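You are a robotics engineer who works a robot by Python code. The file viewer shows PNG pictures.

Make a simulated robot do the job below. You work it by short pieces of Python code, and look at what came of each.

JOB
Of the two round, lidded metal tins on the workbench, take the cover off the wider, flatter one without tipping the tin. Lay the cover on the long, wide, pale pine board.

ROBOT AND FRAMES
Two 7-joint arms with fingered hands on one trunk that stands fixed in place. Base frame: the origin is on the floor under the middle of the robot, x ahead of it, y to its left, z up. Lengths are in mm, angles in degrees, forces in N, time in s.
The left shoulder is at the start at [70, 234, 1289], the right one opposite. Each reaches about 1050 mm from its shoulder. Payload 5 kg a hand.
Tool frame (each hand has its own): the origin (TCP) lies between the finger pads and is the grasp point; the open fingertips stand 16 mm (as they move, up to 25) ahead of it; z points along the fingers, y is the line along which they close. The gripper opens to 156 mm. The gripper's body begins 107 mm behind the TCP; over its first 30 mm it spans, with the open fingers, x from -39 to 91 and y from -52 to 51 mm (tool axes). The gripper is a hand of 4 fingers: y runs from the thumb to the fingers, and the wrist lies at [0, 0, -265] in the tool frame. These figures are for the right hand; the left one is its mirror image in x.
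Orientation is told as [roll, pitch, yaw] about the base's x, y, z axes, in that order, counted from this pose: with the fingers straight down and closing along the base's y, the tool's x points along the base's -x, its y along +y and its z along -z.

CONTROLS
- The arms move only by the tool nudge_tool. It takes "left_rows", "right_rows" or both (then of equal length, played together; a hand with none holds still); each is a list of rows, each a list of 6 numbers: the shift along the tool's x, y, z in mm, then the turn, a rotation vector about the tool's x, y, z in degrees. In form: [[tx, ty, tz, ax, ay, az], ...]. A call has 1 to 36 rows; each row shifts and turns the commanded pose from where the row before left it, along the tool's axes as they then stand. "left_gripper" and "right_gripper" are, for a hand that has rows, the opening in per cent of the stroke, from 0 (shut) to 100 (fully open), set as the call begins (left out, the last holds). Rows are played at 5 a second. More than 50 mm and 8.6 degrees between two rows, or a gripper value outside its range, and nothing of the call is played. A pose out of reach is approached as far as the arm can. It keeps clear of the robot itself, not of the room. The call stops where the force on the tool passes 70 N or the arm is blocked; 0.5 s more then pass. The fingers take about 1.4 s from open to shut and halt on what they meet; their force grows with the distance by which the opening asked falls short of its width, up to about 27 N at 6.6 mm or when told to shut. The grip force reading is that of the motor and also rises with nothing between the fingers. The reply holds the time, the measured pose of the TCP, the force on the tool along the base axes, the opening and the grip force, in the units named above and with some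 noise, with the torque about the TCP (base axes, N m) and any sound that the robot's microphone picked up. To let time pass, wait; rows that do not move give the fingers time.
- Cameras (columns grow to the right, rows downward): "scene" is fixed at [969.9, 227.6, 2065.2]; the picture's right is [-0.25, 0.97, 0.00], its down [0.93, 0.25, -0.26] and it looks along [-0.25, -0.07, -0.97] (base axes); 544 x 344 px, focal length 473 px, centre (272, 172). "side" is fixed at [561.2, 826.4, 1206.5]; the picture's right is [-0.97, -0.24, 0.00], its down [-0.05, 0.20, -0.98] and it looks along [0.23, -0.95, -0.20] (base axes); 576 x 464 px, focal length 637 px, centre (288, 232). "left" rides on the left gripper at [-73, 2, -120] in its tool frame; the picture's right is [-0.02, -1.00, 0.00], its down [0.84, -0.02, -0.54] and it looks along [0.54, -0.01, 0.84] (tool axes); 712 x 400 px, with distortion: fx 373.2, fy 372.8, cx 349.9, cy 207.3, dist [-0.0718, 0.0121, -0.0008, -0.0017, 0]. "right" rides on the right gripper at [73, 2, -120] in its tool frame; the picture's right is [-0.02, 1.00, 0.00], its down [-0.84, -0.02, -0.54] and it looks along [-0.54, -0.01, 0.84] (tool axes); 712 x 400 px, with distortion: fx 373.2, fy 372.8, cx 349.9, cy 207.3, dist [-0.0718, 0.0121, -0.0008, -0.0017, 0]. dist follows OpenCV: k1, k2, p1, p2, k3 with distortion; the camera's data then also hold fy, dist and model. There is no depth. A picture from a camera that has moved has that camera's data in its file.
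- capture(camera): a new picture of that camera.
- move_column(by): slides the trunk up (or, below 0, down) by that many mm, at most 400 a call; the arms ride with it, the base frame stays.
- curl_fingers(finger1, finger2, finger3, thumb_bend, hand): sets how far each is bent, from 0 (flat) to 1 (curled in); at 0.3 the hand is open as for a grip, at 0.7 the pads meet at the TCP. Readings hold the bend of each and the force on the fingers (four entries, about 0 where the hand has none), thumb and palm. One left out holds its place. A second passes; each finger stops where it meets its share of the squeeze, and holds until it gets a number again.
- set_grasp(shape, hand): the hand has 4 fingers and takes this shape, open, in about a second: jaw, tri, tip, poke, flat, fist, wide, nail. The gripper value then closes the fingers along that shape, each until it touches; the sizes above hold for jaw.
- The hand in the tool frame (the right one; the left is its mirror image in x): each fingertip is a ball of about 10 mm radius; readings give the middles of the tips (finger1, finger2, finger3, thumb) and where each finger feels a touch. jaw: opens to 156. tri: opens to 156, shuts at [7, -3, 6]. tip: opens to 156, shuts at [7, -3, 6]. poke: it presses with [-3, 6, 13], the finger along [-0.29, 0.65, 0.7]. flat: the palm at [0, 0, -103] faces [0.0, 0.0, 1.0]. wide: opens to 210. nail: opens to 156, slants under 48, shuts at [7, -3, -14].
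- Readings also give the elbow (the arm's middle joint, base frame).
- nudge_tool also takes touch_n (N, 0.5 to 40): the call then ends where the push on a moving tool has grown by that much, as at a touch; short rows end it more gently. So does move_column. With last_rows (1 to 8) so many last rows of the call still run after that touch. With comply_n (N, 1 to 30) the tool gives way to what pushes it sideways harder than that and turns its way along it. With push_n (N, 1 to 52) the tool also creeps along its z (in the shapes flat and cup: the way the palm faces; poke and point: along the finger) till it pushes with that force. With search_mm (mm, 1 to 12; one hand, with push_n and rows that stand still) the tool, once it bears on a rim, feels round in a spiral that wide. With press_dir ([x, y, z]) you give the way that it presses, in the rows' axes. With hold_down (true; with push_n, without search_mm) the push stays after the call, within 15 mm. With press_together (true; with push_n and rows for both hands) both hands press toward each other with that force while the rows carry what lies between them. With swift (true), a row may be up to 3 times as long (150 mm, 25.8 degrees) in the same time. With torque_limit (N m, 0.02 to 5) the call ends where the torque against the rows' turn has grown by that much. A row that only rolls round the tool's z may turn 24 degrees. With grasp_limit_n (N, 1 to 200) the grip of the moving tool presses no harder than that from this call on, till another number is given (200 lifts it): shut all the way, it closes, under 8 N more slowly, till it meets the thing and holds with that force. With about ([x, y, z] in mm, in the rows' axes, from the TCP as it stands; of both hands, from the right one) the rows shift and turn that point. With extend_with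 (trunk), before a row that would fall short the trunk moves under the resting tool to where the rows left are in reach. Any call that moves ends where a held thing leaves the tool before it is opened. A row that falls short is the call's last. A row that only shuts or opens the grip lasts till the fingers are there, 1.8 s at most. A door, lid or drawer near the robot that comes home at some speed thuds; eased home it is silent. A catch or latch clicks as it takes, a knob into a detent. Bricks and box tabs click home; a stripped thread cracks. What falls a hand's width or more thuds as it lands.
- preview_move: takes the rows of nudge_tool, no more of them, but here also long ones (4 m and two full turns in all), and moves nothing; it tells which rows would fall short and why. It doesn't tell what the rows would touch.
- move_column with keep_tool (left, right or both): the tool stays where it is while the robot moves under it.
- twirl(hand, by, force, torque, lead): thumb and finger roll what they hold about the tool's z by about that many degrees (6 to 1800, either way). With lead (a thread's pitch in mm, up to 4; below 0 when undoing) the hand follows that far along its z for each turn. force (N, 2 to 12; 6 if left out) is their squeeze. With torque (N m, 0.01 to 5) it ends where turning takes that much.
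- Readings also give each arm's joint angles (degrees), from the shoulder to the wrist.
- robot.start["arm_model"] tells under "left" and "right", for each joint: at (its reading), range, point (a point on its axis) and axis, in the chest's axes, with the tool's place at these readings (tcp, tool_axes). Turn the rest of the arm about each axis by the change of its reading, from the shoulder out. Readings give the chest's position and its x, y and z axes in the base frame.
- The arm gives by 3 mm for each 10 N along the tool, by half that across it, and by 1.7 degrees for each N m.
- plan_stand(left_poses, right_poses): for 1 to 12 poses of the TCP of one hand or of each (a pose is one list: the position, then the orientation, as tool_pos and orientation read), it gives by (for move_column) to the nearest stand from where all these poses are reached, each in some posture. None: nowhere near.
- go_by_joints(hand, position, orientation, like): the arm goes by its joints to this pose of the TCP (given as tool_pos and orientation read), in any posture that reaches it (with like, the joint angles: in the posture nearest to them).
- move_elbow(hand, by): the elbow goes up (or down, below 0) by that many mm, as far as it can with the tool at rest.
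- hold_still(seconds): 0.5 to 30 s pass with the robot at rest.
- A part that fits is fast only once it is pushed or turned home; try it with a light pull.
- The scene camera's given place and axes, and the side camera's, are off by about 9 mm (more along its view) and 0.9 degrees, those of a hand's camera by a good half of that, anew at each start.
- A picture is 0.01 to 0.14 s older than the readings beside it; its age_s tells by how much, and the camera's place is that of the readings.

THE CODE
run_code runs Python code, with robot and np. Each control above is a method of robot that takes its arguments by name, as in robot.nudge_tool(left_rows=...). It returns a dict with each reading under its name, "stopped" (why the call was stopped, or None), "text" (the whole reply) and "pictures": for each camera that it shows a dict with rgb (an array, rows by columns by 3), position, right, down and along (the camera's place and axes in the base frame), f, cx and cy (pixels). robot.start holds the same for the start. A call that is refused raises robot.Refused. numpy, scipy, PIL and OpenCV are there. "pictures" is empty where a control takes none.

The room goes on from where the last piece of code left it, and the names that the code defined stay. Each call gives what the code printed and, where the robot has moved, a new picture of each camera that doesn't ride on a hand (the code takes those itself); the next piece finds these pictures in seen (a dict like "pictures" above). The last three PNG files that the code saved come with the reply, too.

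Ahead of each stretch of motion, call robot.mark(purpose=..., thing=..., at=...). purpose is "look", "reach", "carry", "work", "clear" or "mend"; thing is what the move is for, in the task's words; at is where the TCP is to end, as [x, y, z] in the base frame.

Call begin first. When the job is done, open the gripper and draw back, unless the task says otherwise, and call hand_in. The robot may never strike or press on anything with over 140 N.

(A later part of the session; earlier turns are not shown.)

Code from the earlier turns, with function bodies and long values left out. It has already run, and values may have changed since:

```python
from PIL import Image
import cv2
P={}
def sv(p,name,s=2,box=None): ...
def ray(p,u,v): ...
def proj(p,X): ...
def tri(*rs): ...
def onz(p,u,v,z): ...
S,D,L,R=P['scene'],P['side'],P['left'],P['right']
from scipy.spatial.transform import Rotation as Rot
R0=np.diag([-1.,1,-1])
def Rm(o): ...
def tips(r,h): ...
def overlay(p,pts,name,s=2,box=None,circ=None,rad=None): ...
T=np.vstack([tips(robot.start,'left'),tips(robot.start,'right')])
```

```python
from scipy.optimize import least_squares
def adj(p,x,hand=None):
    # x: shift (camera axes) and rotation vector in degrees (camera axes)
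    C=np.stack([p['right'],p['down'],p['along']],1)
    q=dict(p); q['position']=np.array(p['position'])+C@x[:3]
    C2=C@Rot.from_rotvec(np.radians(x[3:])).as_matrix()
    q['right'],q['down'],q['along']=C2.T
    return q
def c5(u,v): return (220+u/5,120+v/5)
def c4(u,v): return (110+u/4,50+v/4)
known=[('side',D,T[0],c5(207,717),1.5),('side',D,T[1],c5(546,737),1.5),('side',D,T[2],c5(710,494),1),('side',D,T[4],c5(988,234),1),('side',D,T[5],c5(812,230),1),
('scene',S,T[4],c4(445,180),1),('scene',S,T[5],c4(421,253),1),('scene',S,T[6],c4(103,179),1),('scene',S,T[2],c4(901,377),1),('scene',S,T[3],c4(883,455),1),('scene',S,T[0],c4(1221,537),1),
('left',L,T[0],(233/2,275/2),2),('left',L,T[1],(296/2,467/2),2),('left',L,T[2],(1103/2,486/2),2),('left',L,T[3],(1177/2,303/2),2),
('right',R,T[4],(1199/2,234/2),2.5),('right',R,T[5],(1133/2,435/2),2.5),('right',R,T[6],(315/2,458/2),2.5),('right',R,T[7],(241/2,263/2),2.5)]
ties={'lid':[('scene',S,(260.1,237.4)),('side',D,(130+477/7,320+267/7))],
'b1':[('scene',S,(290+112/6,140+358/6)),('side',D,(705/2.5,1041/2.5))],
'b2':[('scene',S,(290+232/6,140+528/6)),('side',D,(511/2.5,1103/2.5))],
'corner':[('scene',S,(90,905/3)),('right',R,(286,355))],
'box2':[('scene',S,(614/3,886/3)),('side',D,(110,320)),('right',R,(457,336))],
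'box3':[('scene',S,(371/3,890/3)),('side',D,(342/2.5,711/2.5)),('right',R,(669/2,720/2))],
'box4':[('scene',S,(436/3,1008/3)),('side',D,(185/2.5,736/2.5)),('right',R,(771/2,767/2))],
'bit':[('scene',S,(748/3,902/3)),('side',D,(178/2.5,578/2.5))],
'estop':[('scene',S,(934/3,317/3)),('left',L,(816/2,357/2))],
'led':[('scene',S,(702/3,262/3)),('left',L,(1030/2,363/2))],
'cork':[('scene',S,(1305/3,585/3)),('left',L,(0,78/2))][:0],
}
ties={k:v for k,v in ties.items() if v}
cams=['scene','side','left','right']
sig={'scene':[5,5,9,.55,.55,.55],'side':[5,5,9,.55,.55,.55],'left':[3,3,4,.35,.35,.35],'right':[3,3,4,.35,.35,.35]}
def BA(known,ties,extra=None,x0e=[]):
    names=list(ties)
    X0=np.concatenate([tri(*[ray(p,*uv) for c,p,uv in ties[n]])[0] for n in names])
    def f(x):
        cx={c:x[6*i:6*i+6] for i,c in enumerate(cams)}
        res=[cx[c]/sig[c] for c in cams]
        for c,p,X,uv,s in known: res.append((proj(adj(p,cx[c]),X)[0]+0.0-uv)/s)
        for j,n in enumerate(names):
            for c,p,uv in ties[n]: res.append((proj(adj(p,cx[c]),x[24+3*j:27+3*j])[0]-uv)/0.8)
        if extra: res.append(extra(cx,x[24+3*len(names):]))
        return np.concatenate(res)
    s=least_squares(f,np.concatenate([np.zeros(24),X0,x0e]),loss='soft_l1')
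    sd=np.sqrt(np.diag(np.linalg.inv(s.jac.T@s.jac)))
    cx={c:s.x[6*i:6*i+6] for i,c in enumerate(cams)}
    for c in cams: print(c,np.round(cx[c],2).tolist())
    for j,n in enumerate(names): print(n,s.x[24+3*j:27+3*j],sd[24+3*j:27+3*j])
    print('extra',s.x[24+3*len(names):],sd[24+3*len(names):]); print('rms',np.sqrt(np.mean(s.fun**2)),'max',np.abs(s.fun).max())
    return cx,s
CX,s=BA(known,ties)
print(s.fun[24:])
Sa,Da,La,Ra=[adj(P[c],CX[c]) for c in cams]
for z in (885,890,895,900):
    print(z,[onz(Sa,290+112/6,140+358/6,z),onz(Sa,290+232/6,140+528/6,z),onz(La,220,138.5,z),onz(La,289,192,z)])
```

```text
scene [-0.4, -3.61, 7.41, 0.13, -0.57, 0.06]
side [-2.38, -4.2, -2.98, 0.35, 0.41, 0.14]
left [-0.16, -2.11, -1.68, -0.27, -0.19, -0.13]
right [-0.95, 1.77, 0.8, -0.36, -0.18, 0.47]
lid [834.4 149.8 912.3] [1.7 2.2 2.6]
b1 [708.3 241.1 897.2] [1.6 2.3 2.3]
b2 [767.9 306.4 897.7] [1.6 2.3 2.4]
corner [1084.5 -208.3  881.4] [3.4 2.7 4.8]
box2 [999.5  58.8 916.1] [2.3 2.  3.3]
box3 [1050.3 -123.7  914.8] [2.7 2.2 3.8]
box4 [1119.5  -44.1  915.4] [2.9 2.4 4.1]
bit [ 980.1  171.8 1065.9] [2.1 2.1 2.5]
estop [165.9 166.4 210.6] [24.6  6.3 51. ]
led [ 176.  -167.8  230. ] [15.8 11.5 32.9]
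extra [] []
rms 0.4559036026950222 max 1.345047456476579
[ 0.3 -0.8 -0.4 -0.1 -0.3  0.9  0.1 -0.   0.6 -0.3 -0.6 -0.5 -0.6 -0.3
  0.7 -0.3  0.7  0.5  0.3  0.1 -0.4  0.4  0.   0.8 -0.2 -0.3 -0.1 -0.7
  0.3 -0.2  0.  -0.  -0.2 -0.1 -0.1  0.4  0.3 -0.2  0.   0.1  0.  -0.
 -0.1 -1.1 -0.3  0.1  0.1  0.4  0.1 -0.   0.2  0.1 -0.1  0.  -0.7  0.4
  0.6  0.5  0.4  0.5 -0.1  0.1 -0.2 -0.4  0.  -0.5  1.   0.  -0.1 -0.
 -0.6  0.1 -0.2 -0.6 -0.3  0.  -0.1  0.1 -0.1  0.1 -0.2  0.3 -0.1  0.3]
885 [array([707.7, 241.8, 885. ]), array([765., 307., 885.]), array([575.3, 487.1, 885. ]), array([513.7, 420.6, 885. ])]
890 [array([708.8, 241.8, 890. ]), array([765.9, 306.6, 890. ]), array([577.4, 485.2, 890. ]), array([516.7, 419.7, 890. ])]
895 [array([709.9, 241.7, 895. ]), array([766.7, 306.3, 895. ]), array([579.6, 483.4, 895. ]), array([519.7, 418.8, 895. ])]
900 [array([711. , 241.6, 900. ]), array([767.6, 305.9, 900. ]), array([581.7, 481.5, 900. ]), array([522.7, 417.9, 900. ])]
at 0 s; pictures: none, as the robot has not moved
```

```python
from scipy.spatial.transform import Slerp
def rows_from(p0,Rs,poses):
    rows=[];p=np.array(p0,float);Rc=Rs
    for q,Rq in poses:
        rows.append([float(v) for v in np.r_[Rc.T@(q-p),np.degrees(Rot.from_matrix(Rc.T@Rq).as_rotvec())]]);p=q;Rc=Rq
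    return rows
def path(r,pts,o1,n,h='left',ease=True):
    # Bezier curve through control points, eased
    p0=np.array(r[h+'_tool_pos'],float);Rs=Rm(r[h+'_orientation']);R1=Rm(o1) if o1 is not None else Rs
    C=np.array([p0]+[np.array(q,float) for q in pts]);sl=Slerp([0,1],Rot.from_matrix([Rs,R1]))
    out=[]
    for i in range(1,n+1):
        t=i/n
        if ease: t=0.35*t+0.65*(3*t*t-2*t**3)
        t=min(t,1.0)
        B=C.copy()
        while len(B)>1: B=B[:-1]*(1-t)+B[1:]*t
        out.append((B[0],sl(t).as_matrix()))
    return rows_from(p0,Rs,out)
def show(r,h='left'):
    print(r['stopped'],{k:v for k,v in r.items() if k.startswith(h) or k in('time_s','chest position','sound')})
OR=[0,-5,-5]
print(robot.plan_stand(left_poses=[[829,150,972]+OR,[833,150,921]+OR,[650,357,915]+OR])['text'])
robot.mark(purpose='reach',thing='cover of the wider, flatter tin',at=[833,150,922])
r=robot.move_column(by=-100); show(r)
rows=path(r,[[800,180,1010],[829,150,972]],OR,10)
print(np.array(rows))
print(robot.preview_move(left_rows=rows+[[0,0,50,0,0,0]])['text'])
```

```text
by: -100.0
None {'time_s': 1.7, 'left_tool_pos': [649.0, 354.6, 1017.0], 'left_orientation': [0.1, 0.0, 0.1], 'left_wrist_force': [0.9, 0.3, 0.0], 'left_moment': [0.01, 0.04, 0.0], 'left_grip_width': 155.6, 'left_grasp_force': 0.0, 'left_shape': 'jaw', 'left_bend': [0.3, 0.3, 0.3, 0.3], 'left_finger forces': [0.0, 0.1, 0.0, 0.0, 0.0, 0.1], 'left_fingertips': [[-22.2, 88.0, 5.3], [21.7, 88.6, 6.0], [22.0, -87.7, 6.0], [-21.7, -88.3, 5.7]], 'left_joint angles': [72.8, 56.7, -53.1, 80.3, -103.8, 110.1, -71.9], 'left_elbow': [283.5, 511.5, 1145.3], 'chest position': [-0.3, -0.2, 1187.9]}
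[[-15.7 -18.2   0.8   0.   -0.3   0.3]
 [-23.6 -27.1   1.8   0.   -0.4   0.4]
 [-27.8 -31.4   3.1   0.   -0.5   0.5]
 [-28.6 -31.6   4.7   0.   -0.6   0.6]
 [-26.4 -28.5   6.2   0.   -0.7   0.7]
 [-22.2 -23.4   7.4   0.   -0.7   0.7]
 [-17.  -17.4   8.    0.   -0.6   0.6]
 [-11.6 -11.7   7.7   0.   -0.5   0.5]
 [ -6.9  -6.9   6.5   0.   -0.4   0.4]
 [ -3.4  -3.3   4.2   0.   -0.3   0.3]]
every row is in reach
left fingertips at the last pose, as now bent (base frame): [[864.0, 235.0, 918.0], [820.0, 239.0, 914.0], [805.0, 63.0, 914.0], [848.0, 59.0, 918.0]]
at 2 s; pictures: scene, side
```

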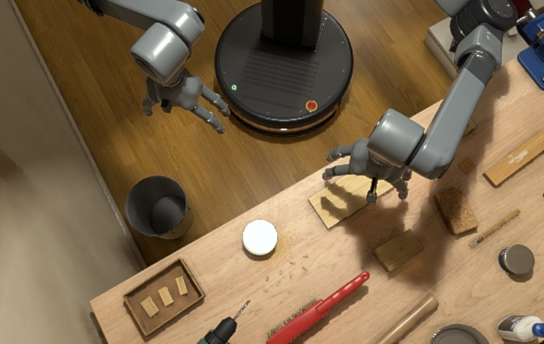

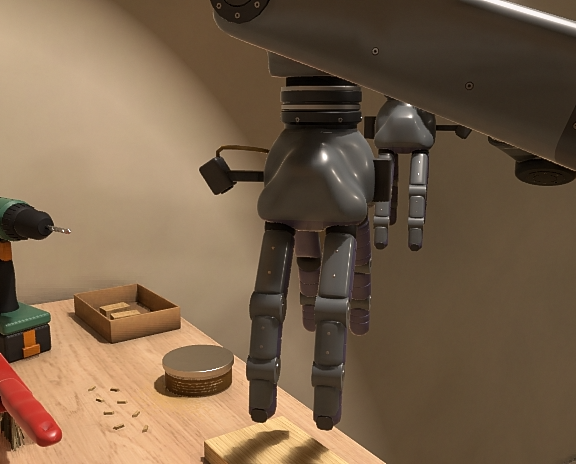

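```python
r1=r; P1=dict(seen); P1['left']=robot.capture(camera='left')['pictures']['left']
r=robot.nudge_tool(left_rows=rows,left_gripper=66); show(r)
r2=r; P2={c:robot.capture(camera=c)['pictures'][c] for c in cams}
T2=tips(r2,'left'); print(T2)
th=np.linspace(0,2*np.pi,48,endpoint=False)
def circ(c,rad): return np.array(c)+np.stack([rad*np.cos(th),rad*np.sin(th),0*th],1)
overlay(adj(P2['left'],CX['left']),np.vstack([T2,circ([834.4,149.8,912.3],42.5)]),'left.png',2)
overlay(adj(P2['side'],CX['side']),np.vstack([T2,circ([834.4,149.8,912.3],42.5)]),'side.png',6,(120,260,290,420))
sv(P1['left'],'left1.png',2)
```

```text
None {'time_s': 4.2, 'left_tool_pos': [830.4, 149.4, 971.0], 'left_orientation': [0.1, -4.8, -5.0], 'left_wrist_force': [-0.7, -0.4, -0.6], 'left_moment': [0.02, 0.02, 0.01], 'left_grip_width': 100.1, 'left_grasp_force': 0.1, 'left_shape': 'jaw', 'left_bend': [0.44, 0.44, 0.44, 0.45], 'left_finger forces': [0.0, 0.0, 0.0, 0.1, 0.0, 0.0], 'left_fingertips': [[-22.4, 60.6, 6.0], [22.1, 61.3, 5.6], [21.7, -61.2, 7.0], [-21.8, -61.0, 5.7]], 'left_joint angles': [84.9, 16.3, -63.7, 35.6, -114.3, 95.3, -79.0], 'left_elbow': [415.3, 301.9, 1175.5], "left joints allow a turn about the tool's z of": [90.0, -250.0], 'chest position': [0.7, 1.0, 1191.5]}
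[[858.4 207.8 967. ]
 [814.3 212.4 963.7]
 [804.1  90.3 962.1]
 [847.2  86.7 967. ]]
at 4 s; pictures: scene, side, left.png, side.png, left1.png
```

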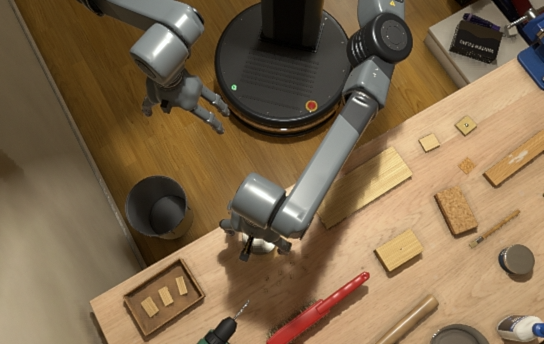

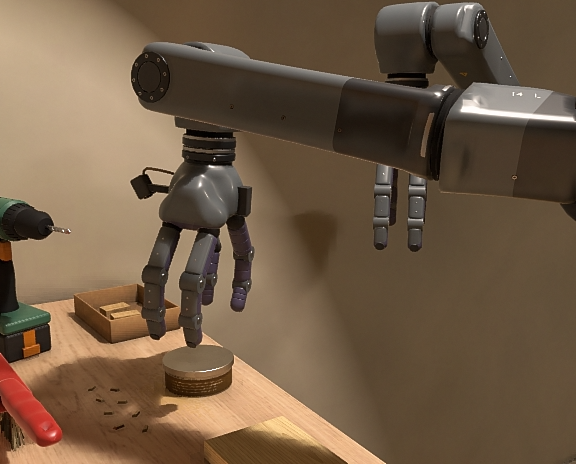

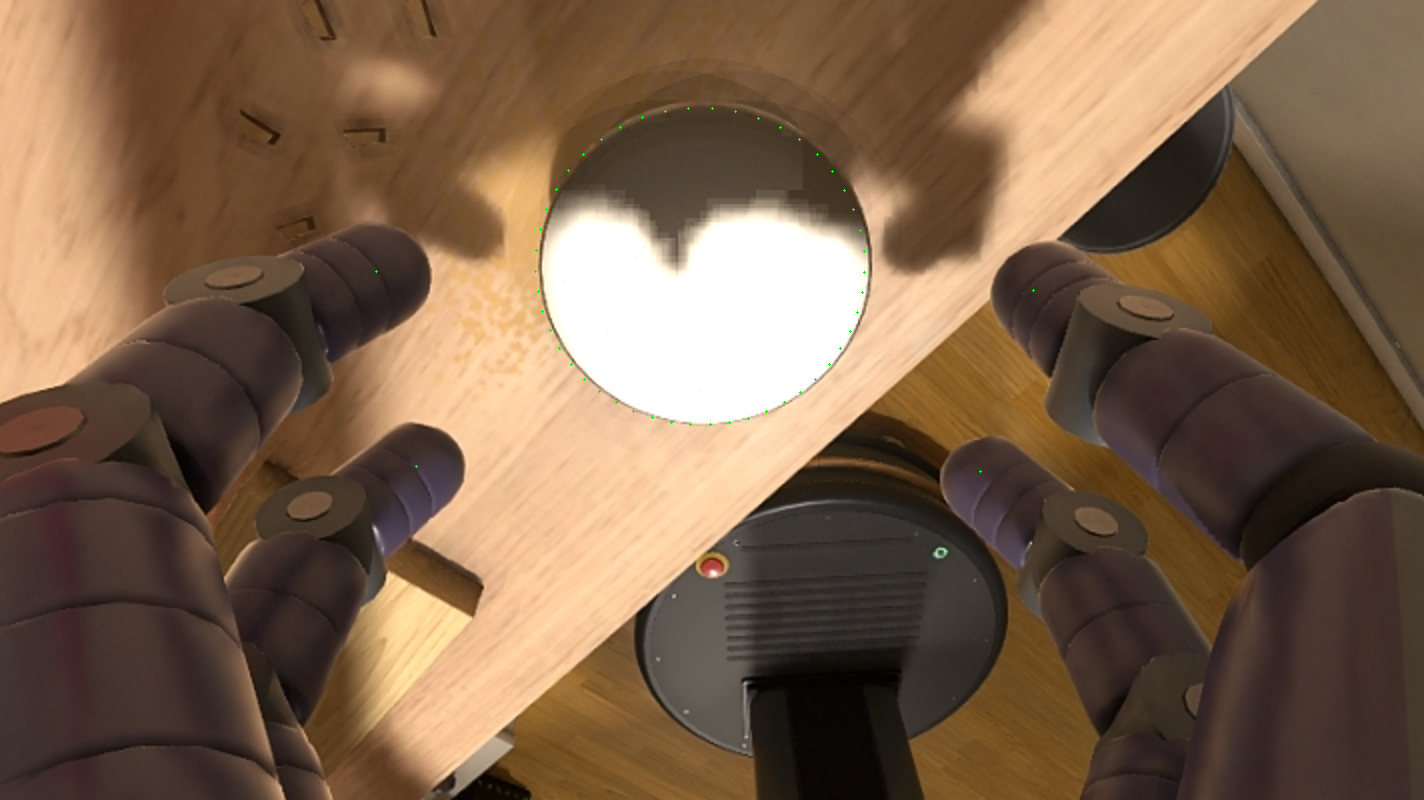

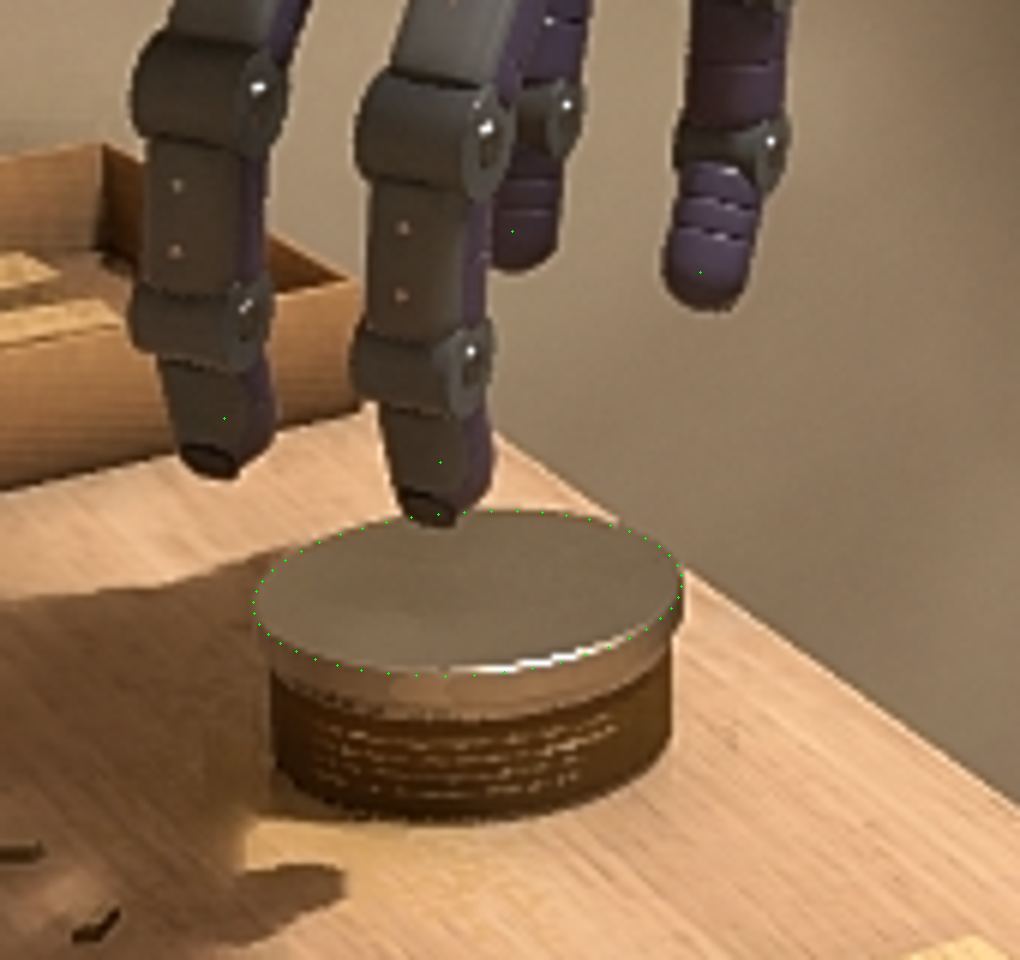

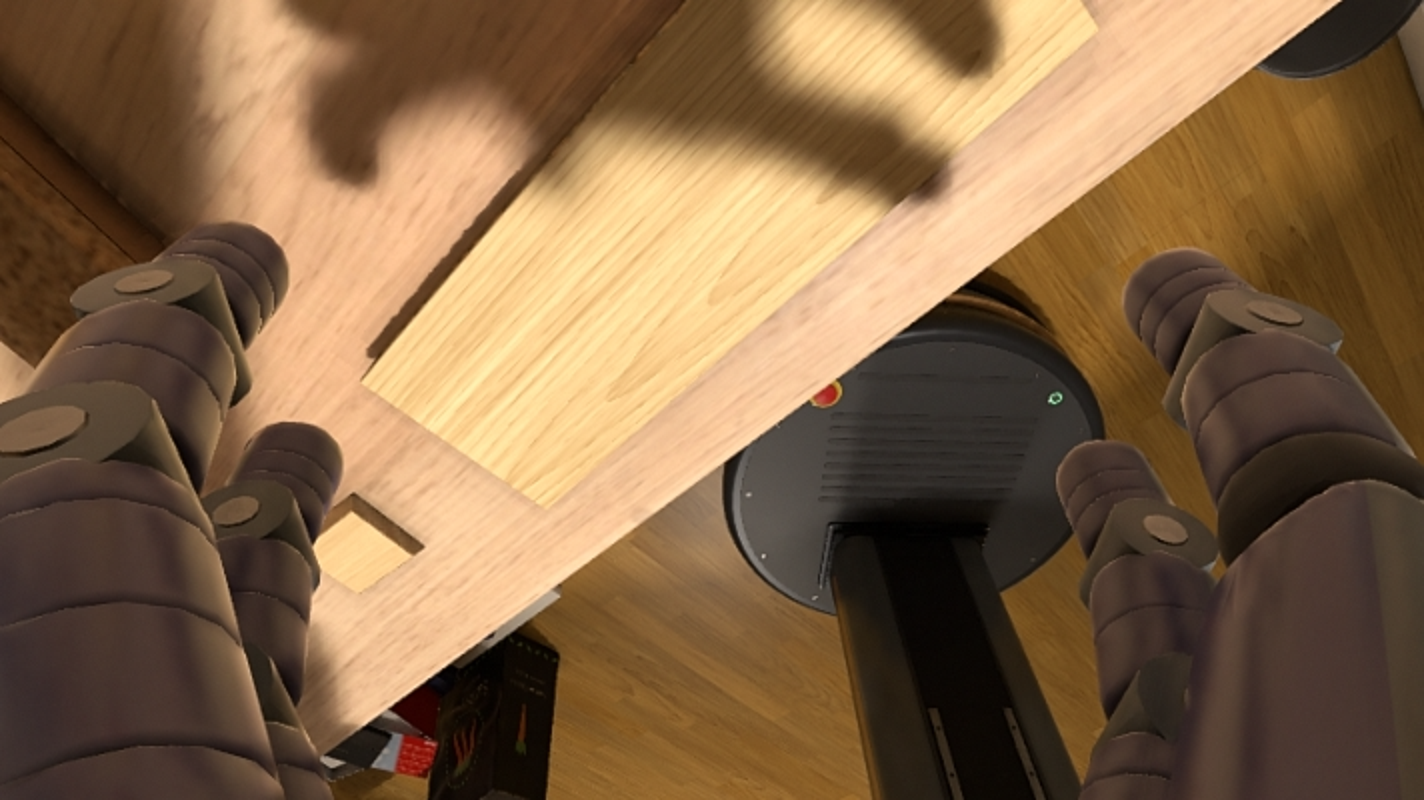

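```python
L1,L2,S2,D2=P1['left'],P2['left'],P2['scene'],P2['side']
def c6(u,v): return (120+u/6,260+v/6)
known2=known+[('side',D2,T2[0],c6(222,420),1),('side',D2,T2[1],c6(441,466),1),('side',D2,T2[2],c6(706,268),.7),('side',D2,T2[3],c6(516,229),.7),
('left',L2,T2[0],(379/2,274/2),2),('left',L2,T2[1],(420/2,467/2),2),('left',L2,T2[2],(984/2,479/2),2),('left',L2,T2[3],(1041/2,292/2),2)]
ties2=dict(ties); ties2.pop('lid')
ties2['b1']=ties['b1']+[('left',L1,(1098/2,30/2)),('left',L2,(474/2,617/2))]
ties2['b3']=[('left',L,(220,138.5)),('left',L1,(361/2,382/2)),('scene',S2,(412,176))]
ties2['b4']=[('left',L,(289,192)),('left',L1,(546/2,508/2)),('scene',S2,(392.5,147.5))]
ties2['estop']=ties['estop']+[('left',L2,(712/2,565/2))]
ties2['led']=ties['led']+[('left',L2,(940/2,553/2)),('left',L1,(1055/2,398/2))]
eL=np.array([(541,262),(871,262),(705,424),(705,105),(590,380),(820,381),(590,149),(820,150)])/2
eD=np.array([c6(254,603),c6(683,585),c6(470,673),c6(520,510),c6(340,664),c6(600,650)])
eS=np.array([(225+178/10,205+324/10),(225+524/10,205+324/10),(225+351/10,205+147/10),(225+351/10,205+501/10)])
def extra(cx,e):
    out=[]
    for c,p,E,sg in (('left',L2,eL,.5),('side',D2,eD,1.2),('scene',S,eS,1.5)):
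        q=adj(p,cx[c])
        out+= [(np.linalg.norm(onz(q,u,v,e[2])[:2]-e[:2])-e[3])/sg for u,v in E]
    return np.array(out)
CX,s=BA(known2,ties2,extra,[834,150,912,42.5])
e=s.x[-4:]; print(extra(CX,e))
Da=adj(D2,CX['side'])
overlay(adj(L2,CX['left']),np.vstack([T2,circ(e[:3],e[3])]),'left.png',3,(200,20,520,260))
overlay(Da,np.vstack([circ(e[:3],e[3]),circ(e[:3]-[0,0,9.5],e[3]),circ(e[:3]-[0,0,31],40)]),'side.png',10,(150,335,250,405))
```

```text
scene [-1.89, -7.46, 6.21, -0.09, -0.51, 0.03]
side [-1.87, -4.49, -3.82, 0.31, 0.35, 0.16]
left [-1.46, -2.2, -1.5, -0.17, 0.04, -0.17]
right [-0.83, 1.7, 0.79, -0.39, -0.22, 0.49]
b1 [708.4 240.6 896.4] [0.6 0.7 0.8]
b2 [768.3 306.5 897.4] [1.1 1.9 1.5]
corner [1085.8 -209.   880.7] [2.6 2.3 3.2]
box2 [1000.5   58.7  915.7] [1.5 1.7 1.7]
box3 [1051.5 -124.2  914.2] [1.7 1.9 1.9]
box4 [1120.8  -44.4  914.9] [1.8 2.2 1.9]
bit [ 980.8  171.6 1065.8] [1.4 1.8 1.3]
estop [188.1 170.4 248.8] [ 7.4  3.6 10.7]
led [ 188.2 -161.3  249.4] [6.4 4.6 9.6]
b3 [585.1 479.4 904.7] [3.  2.5 5. ]
b4 [524.4 417.4 901.1] [3.3 1.3 4.2]
extra [834.8 148.8 911.9  42.7] [0.5 0.4 0.6 0.2]
rms 0.5081900426813659 max 1.49536426960006
[-0.5  0.1 -0.3  0.1  0.2  0.6  0.6 -0.2  0.1 -0.1 -0.3 -0.4 -0.1  0.1
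 -1.   0.   0.2 -0. ]
at 4 s; pictures: left.png, side.png
```

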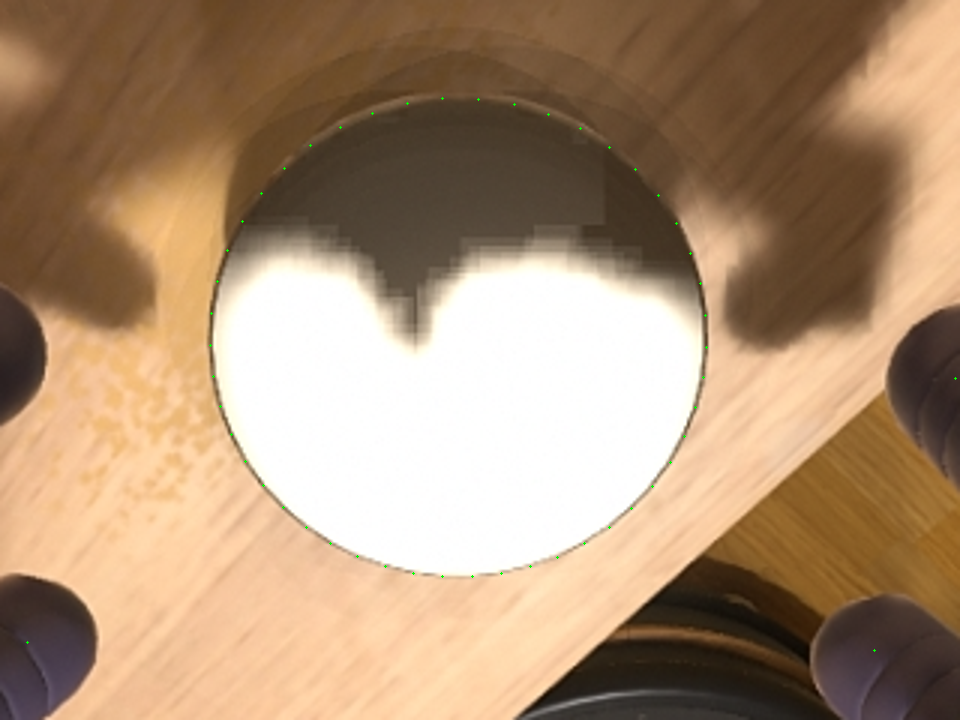

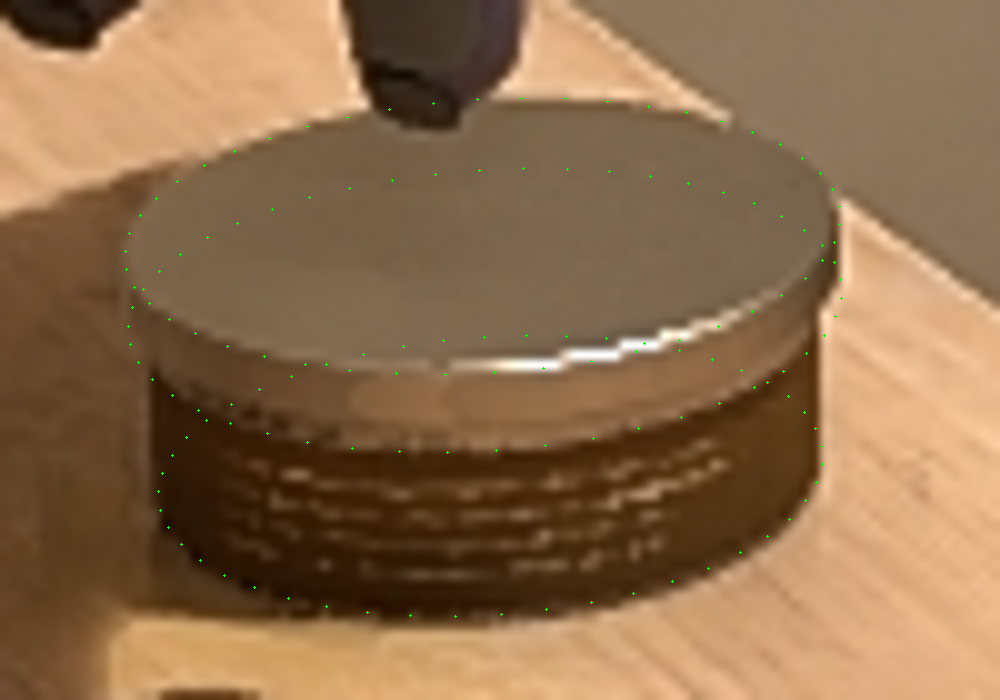

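```python
pm=np.mean([robot.capture(camera='left').get('left_tool_pos',r['left_tool_pos']) for _ in range(4)],0); print(pm)
r['left_tool_pos']=list(pm)
rows=path(r,[[834.3,148.8,940],[834.3,148.8,913.3]],None,5)
r=robot.nudge_tool(left_rows=rows); show(r)
r3=r; P3={c:robot.capture(camera=c)['pictures'][c] for c in ('side','left')}
T3=tips(r3,'left'); print(T3,T3.mean(0))
overlay(adj(P3['left'],CX['left']),np.vstack([T3,circ(e[:3],e[3])]),'left.png',2)
overlay(adj(P3['side'],CX['side']),np.vstack([T3,circ(e[:3],e[3])]),'side.png',8,(135,310,275,420))
```

```text
[830.4 149.4 971. ]
None {'time_s': 5.6, 'left_tool_pos': [833.0, 148.3, 914.2], 'left_orientation': [0.1, -4.8, -5.0], 'left_wrist_force': [-0.1, 0.1, -0.2], 'left_moment': [0.03, -0.02, 0.0], 'left_grip_width': 100.1, 'left_grasp_force': 0.1, 'left_shape': 'jaw', 'left_bend': [0.44, 0.44, 0.44, 0.45], 'left_finger forces': [0.0, 0.1, 0.0, 0.0, 0.0, 0.1], 'left_fingertips': [[-22.4, 60.6, 6.0], [22.1, 61.3, 5.6], [21.7, -61.2, 7.0], [-21.8, -61.0, 5.7]], 'left_joint angles': [81.2, 15.7, -64.8, 34.1, -114.5, 90.6, -79.6], 'left_elbow': [415.4, 299.5, 1150.9], "left joints allow a turn about the tool's z of": [90.0, -250.0], 'chest position': [0.6, 1.3, 1191.6]}
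[[861.  206.7 910.2]
 [816.9 211.3 906.9]
 [806.7  89.2 905.3]
 [849.8  85.6 910.2]] [833.6 148.2 908.2]
at 6 s; pictures: scene, side, left.png, side.png
```

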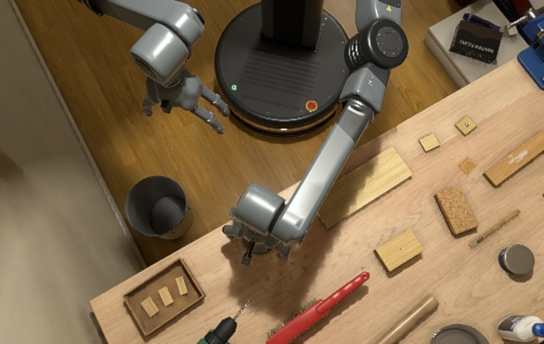

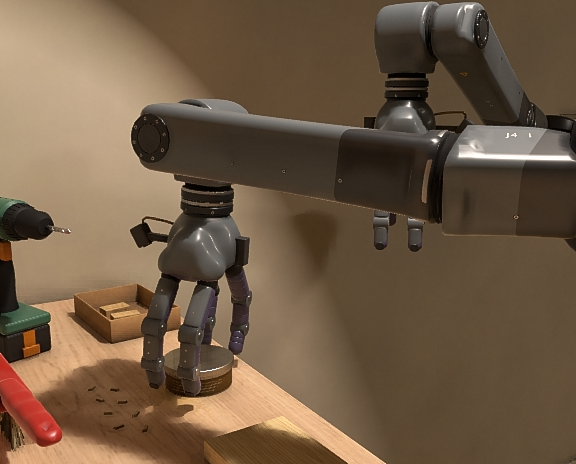

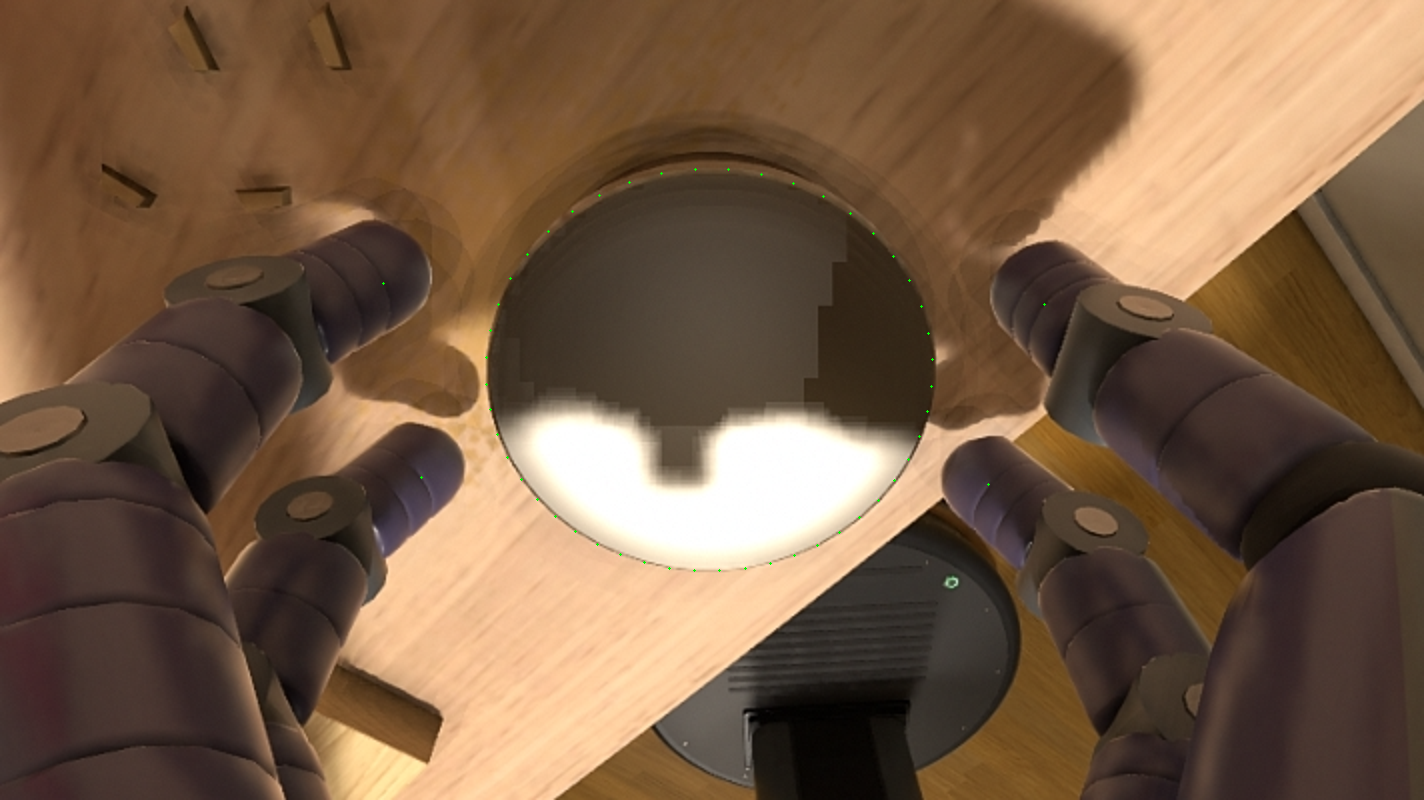

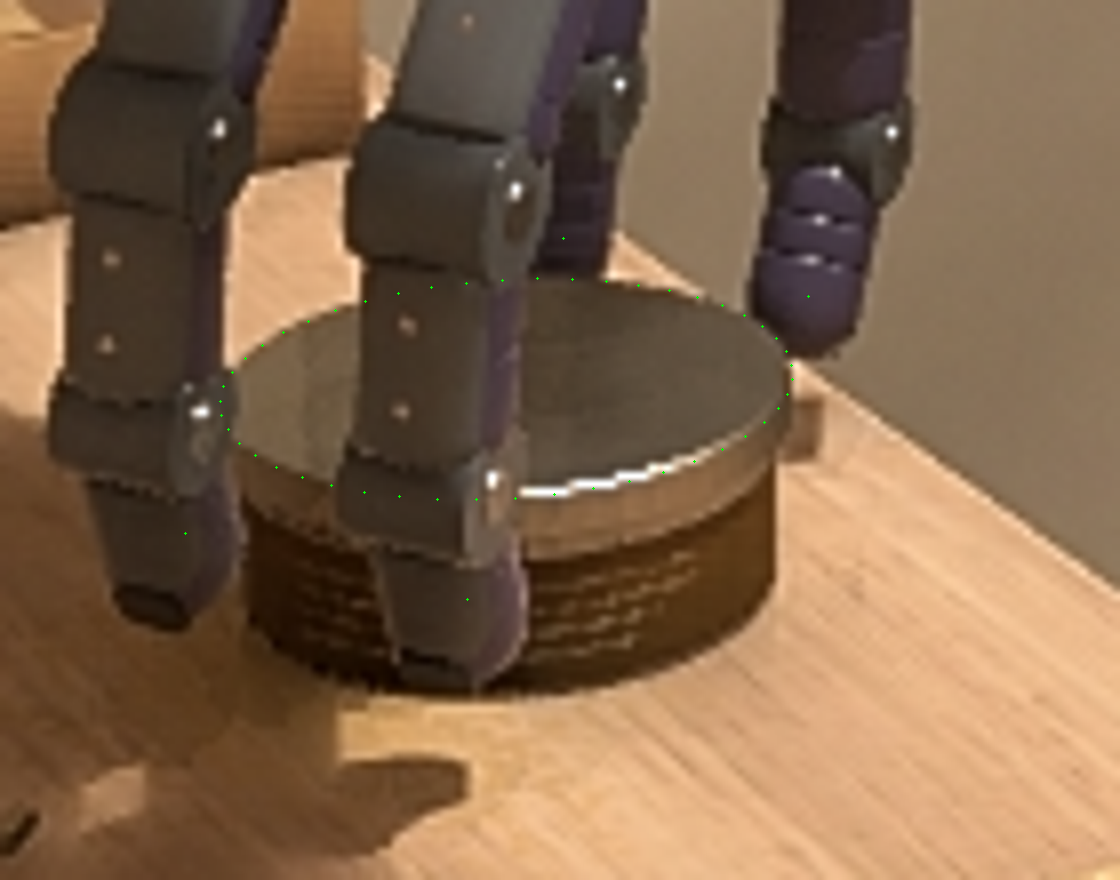

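```python
d=Rm(r['left_orientation']).T@np.array([1.0,0.5,-0.9])
r=robot.nudge_tool(left_rows=[[*map(float,d),0,0,0]]+[[0]*6]*4,left_gripper=0,grasp_limit_n=10); show(r); print(r['text'])
r4=r; P4={c:robot.capture(camera=c)['pictures'][c] for c in ('side','left')}
T4=tips(r4,'left'); print(T4,T4.mean(0),np.linalg.norm(T4[:,:2]-e[:2],axis=1))
overlay(adj(P4['left'],CX['left']),np.vstack([T4,circ(e[:3],e[3])]),'left.png',2)
overlay(adj(P4['side'],CX['side']),np.vstack([T4,circ(e[:3],e[3])]),'side.png',8,(135,310,275,420))
```

```text
None {'time_s': 7.0, 'left_tool_pos': [834.8, 149.4, 912.5], 'left_orientation': [0.0, -4.9, -5.0], 'left_wrist_force': [0.9, 0.9, 0.1], 'left_mean force': [-0.07, 0.15, -0.28], 'left_moment': [0.01, -0.01, 0.0], 'left_grip_width': 73.4, 'left_grasp_force': 1.8, 'left_shape': 'jaw', 'left_bend': [0.52, 0.51, 0.51, 0.51], 'left_finger forces': [1.3, 1.5, 1.7, 0.1, 0.9, 0.0], 'left_fingertips': [[-22.5, 45.5, 5.7], [22.0, 45.6, 5.7], [21.6, -46.9, 5.8], [-22.2, -45.3, 6.4]], 'left_touch': [[-18.7, 38.0, 6.7], [19.0, 38.9, 5.5], [19.3, -39.5, 5.1], [-17.6, -39.1, 6.0]], 'left_joint angles': [81.3, 15.4, -64.8, 33.5, -114.6, 90.4, -79.9], 'left_elbow': [414.2, 295.1, 1150.3], "left joints allow a turn about the tool's z of": [90.0, -250.0], 'chest position': [0.7, 1.1, 1191.5]}
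time_s: 7.0
left_tool_pos: [834.8, 149.4, 912.5]
left_orientation: [0.0, -4.9, -5.0]
left_wrist_force: [0.9, 0.9, 0.1]
left_mean force: [-0.07, 0.15, -0.28]
left_moment: [0.01, -0.01, 0.0]
left_grip_width: 73.4
left_grasp_force: 1.8
left_shape: jaw
left_bend: [0.52, 0.51, 0.51, 0.51]
left_finger forces: [1.3, 1.5, 1.7, 0.1, 0.9, 0.0]
left_fingertips: [[-22.5, 45.5, 5.7], [22.0, 45.6, 5.7], [21.6, -46.9, 5.8], [-22.2, -45.3, 6.4]]
left_touch: [[-18.7, 38.0, 6.7], [19.0, 38.9, 5.5], [19.3, -39.5, 5.1], [-17.6, -39.1, 6.0]]
left_joint angles: [81.3, 15.4, -64.8, 33.5, -114.6, 90.4, -79.9]
left_elbow: [414.2, 295.1, 1150.3]
right_tool_pos: [610.4, -83.2, 1039.4]
right_orientation: [0.0, -0.1, 0.1]
right_wrist_force: [0.7, 0.3, -0.9]
right_mean force: [0.16, -0.06, 0.12]
right_moment: [-0.02, -0.01, 0.0]
right_grip_width: 155.9
right_grasp_force: 0.1
right_shape: jaw
right_bend: [0.3, 0.3, 0.3, 0.3]
right_finger forces: [0.0, 0.0, 0.0, 0.0, 0.1, 0.0]
right_fingertips: [[22.2, 86.8, 5.7], [-21.5, 86.4, 5.3], [-22.4, -87.0, 5.7], [22.1, -86.8, 6.5]]
right_joint angles: [75.4, 33.2, -59.1, 106.0, 83.7, -115.0, -22.1]
right_elbow: [373.7, -402.8, 1128.2]
left joints allow a turn about the tool's z of: [90.0, -250.0]
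trunk travel left (down, up): [-575.0, 365.0]
chest position: [0.7, 1.1, 1191.5]
chest axes: [[1.0, 0.0, -0.0002], [0.0, 1.0, 0.0], [0.0002, 0.0, 1.0]]
[[861.6 192.7 908.7]
 [817.4 196.7 904.9]
 [809.8 104.5 904.9]
 [853.4 102.3 908. ]] [835.6 149.1 906.6] [51.4 50.9 50.9 50.1]
at 7 s; pictures: scene, side, left.png, side.png
```

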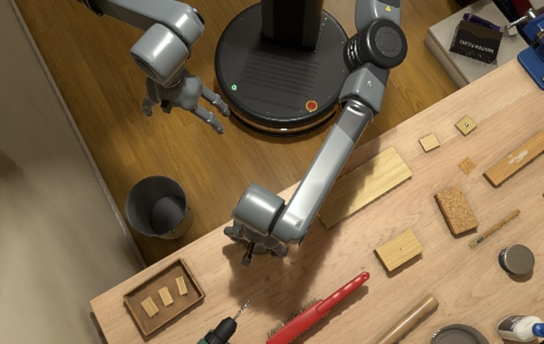

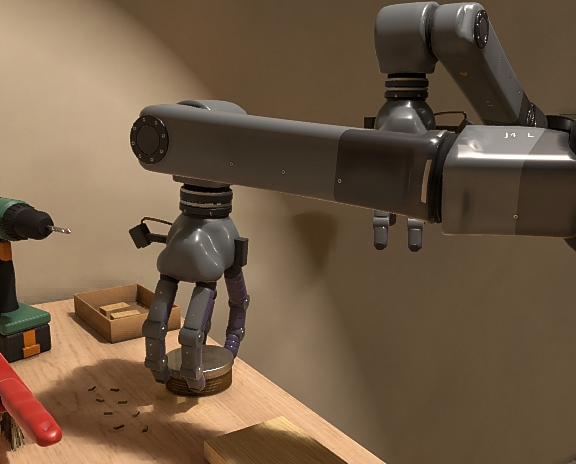

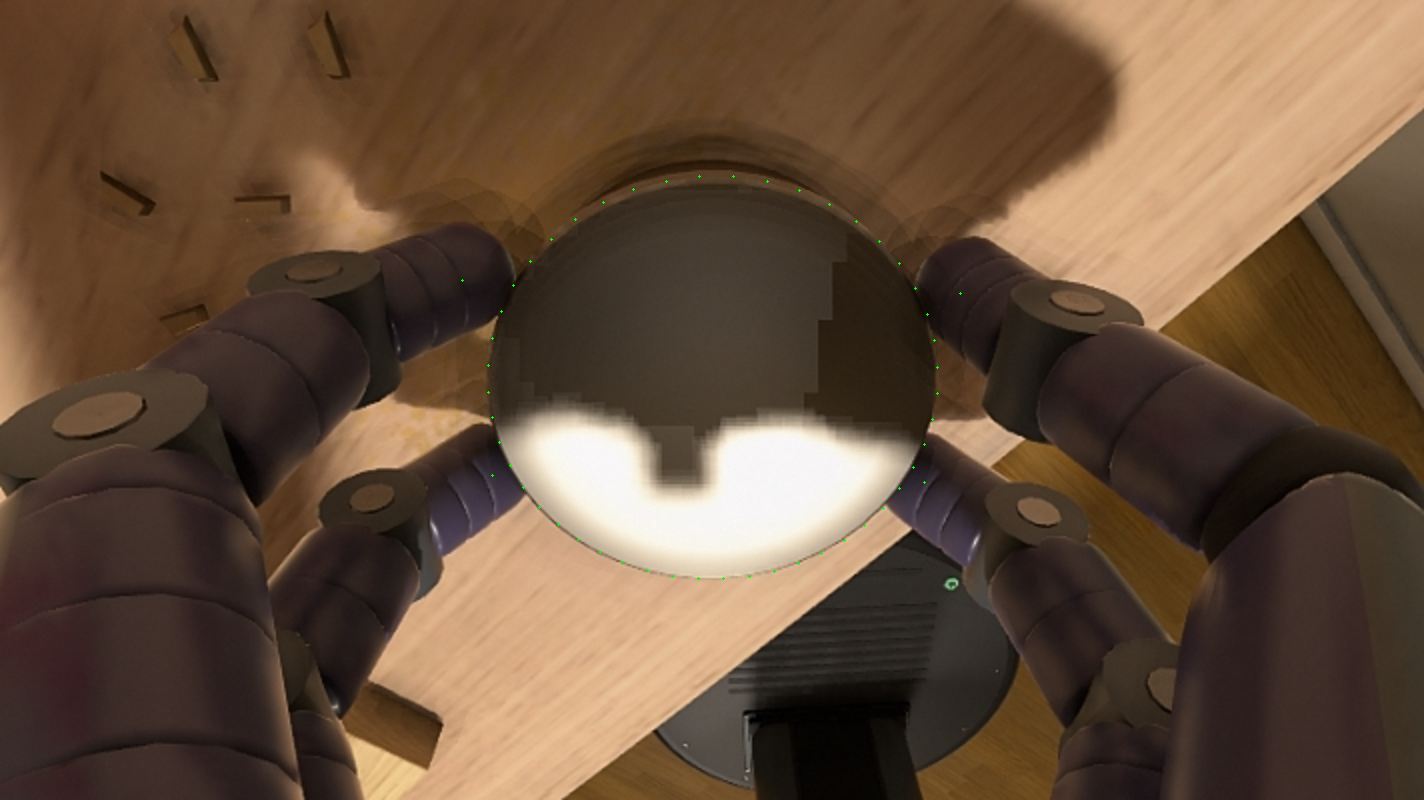

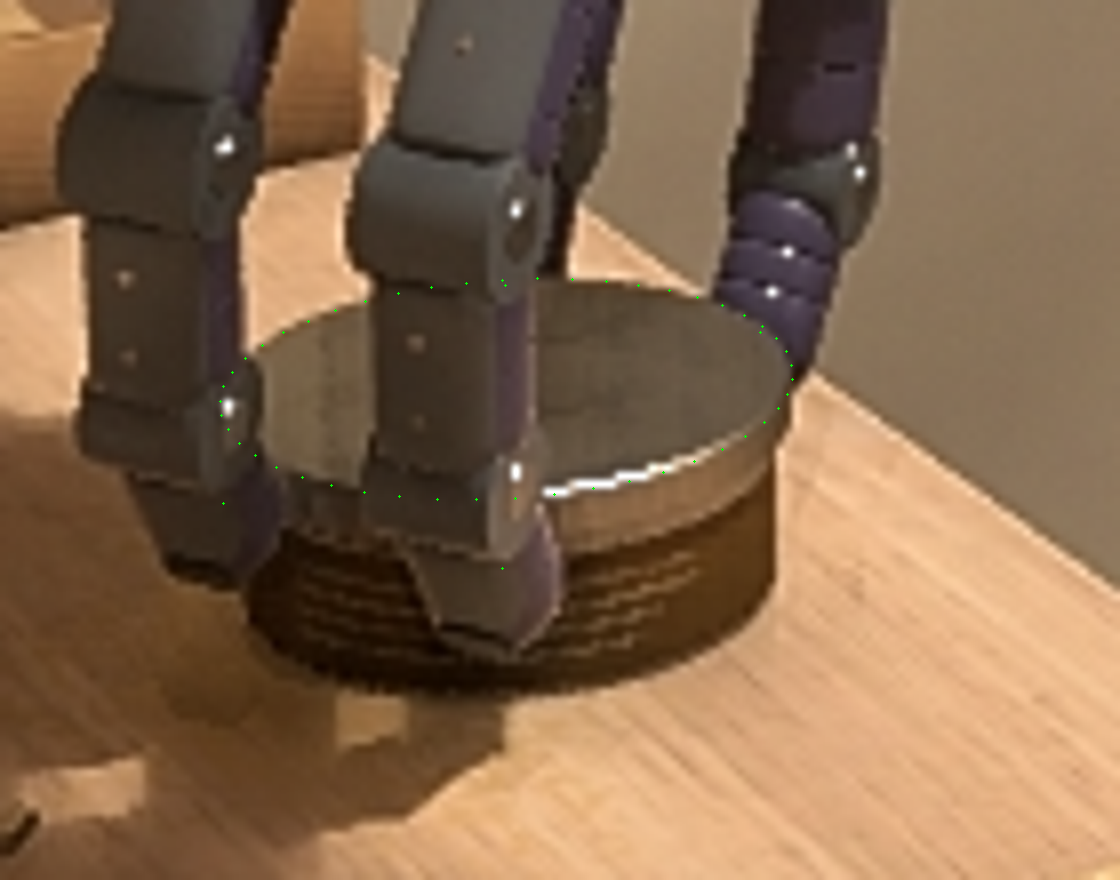

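```python
robot.mark(purpose='work',thing='cover of the wider, flatter tin: lift it off',at=[835,149,928])
Rc=Rm(r['left_orientation'])
up=lambda h:[*map(float,Rc.T@np.array([0,0,h])),0,0,0]
r=robot.nudge_tool(left_rows=[up(0),up(1),up(2),up(3),up(4),up(5)]); show(r)
r5=r; P5={c:robot.capture(camera=c)['pictures'][c] for c in ('side','left')}
T5=tips(r5,'left'); dz=np.array(r5['left_tool_pos'])-r4['left_tool_pos']
overlay(adj(P5['left'],CX['left']),np.vstack([T5,circ(e[:3]+dz,e[3])]),'left.png',2)
overlay(adj(P5['side'],CX['side']),np.vstack([circ(e[:3]+dz,e[3]),circ(e[:3]-[0,0,31],40)]),'side.png',8,(135,310,275,420))
```

```text
None {'time_s': 8.8, 'left_tool_pos': [835.2, 148.8, 928.9], 'left_orientation': [0.0, -4.9, -5.0], 'left_wrist_force': [-0.6, 0.4, -1.3], 'left_moment': [0.02, 0.01, -0.01], 'left_grip_width': 63.8, 'left_grasp_force': 9.5, 'left_shape': 'jaw', 'left_bend': [0.56, 0.54, 0.53, 0.53], 'left_finger forces': [6.2, 8.1, 8.5, 0.0, 5.7, 0.0], 'left_fingertips': [[-22.0, 37.9, 5.0], [22.4, 40.9, 6.4], [22.4, -42.0, 5.5], [-22.4, -40.6, 5.8]], 'left_touch': [[-17.7, 34.3, 3.7], [19.8, 36.1, 1.8], [19.6, -36.0, 4.7], [-17.9, -37.6, -3.5]], 'left_joint angles': [82.5, 15.3, -64.7, 33.3, -114.4, 91.5, -80.0], 'left_elbow': [416.3, 299.1, 1159.5], "left joints allow a turn about the tool's z of": [90.0, -250.0], 'chest position': [0.9, 1.2, 1191.5]}
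at 9 s; pictures: scene, side, left.png, side.png
```

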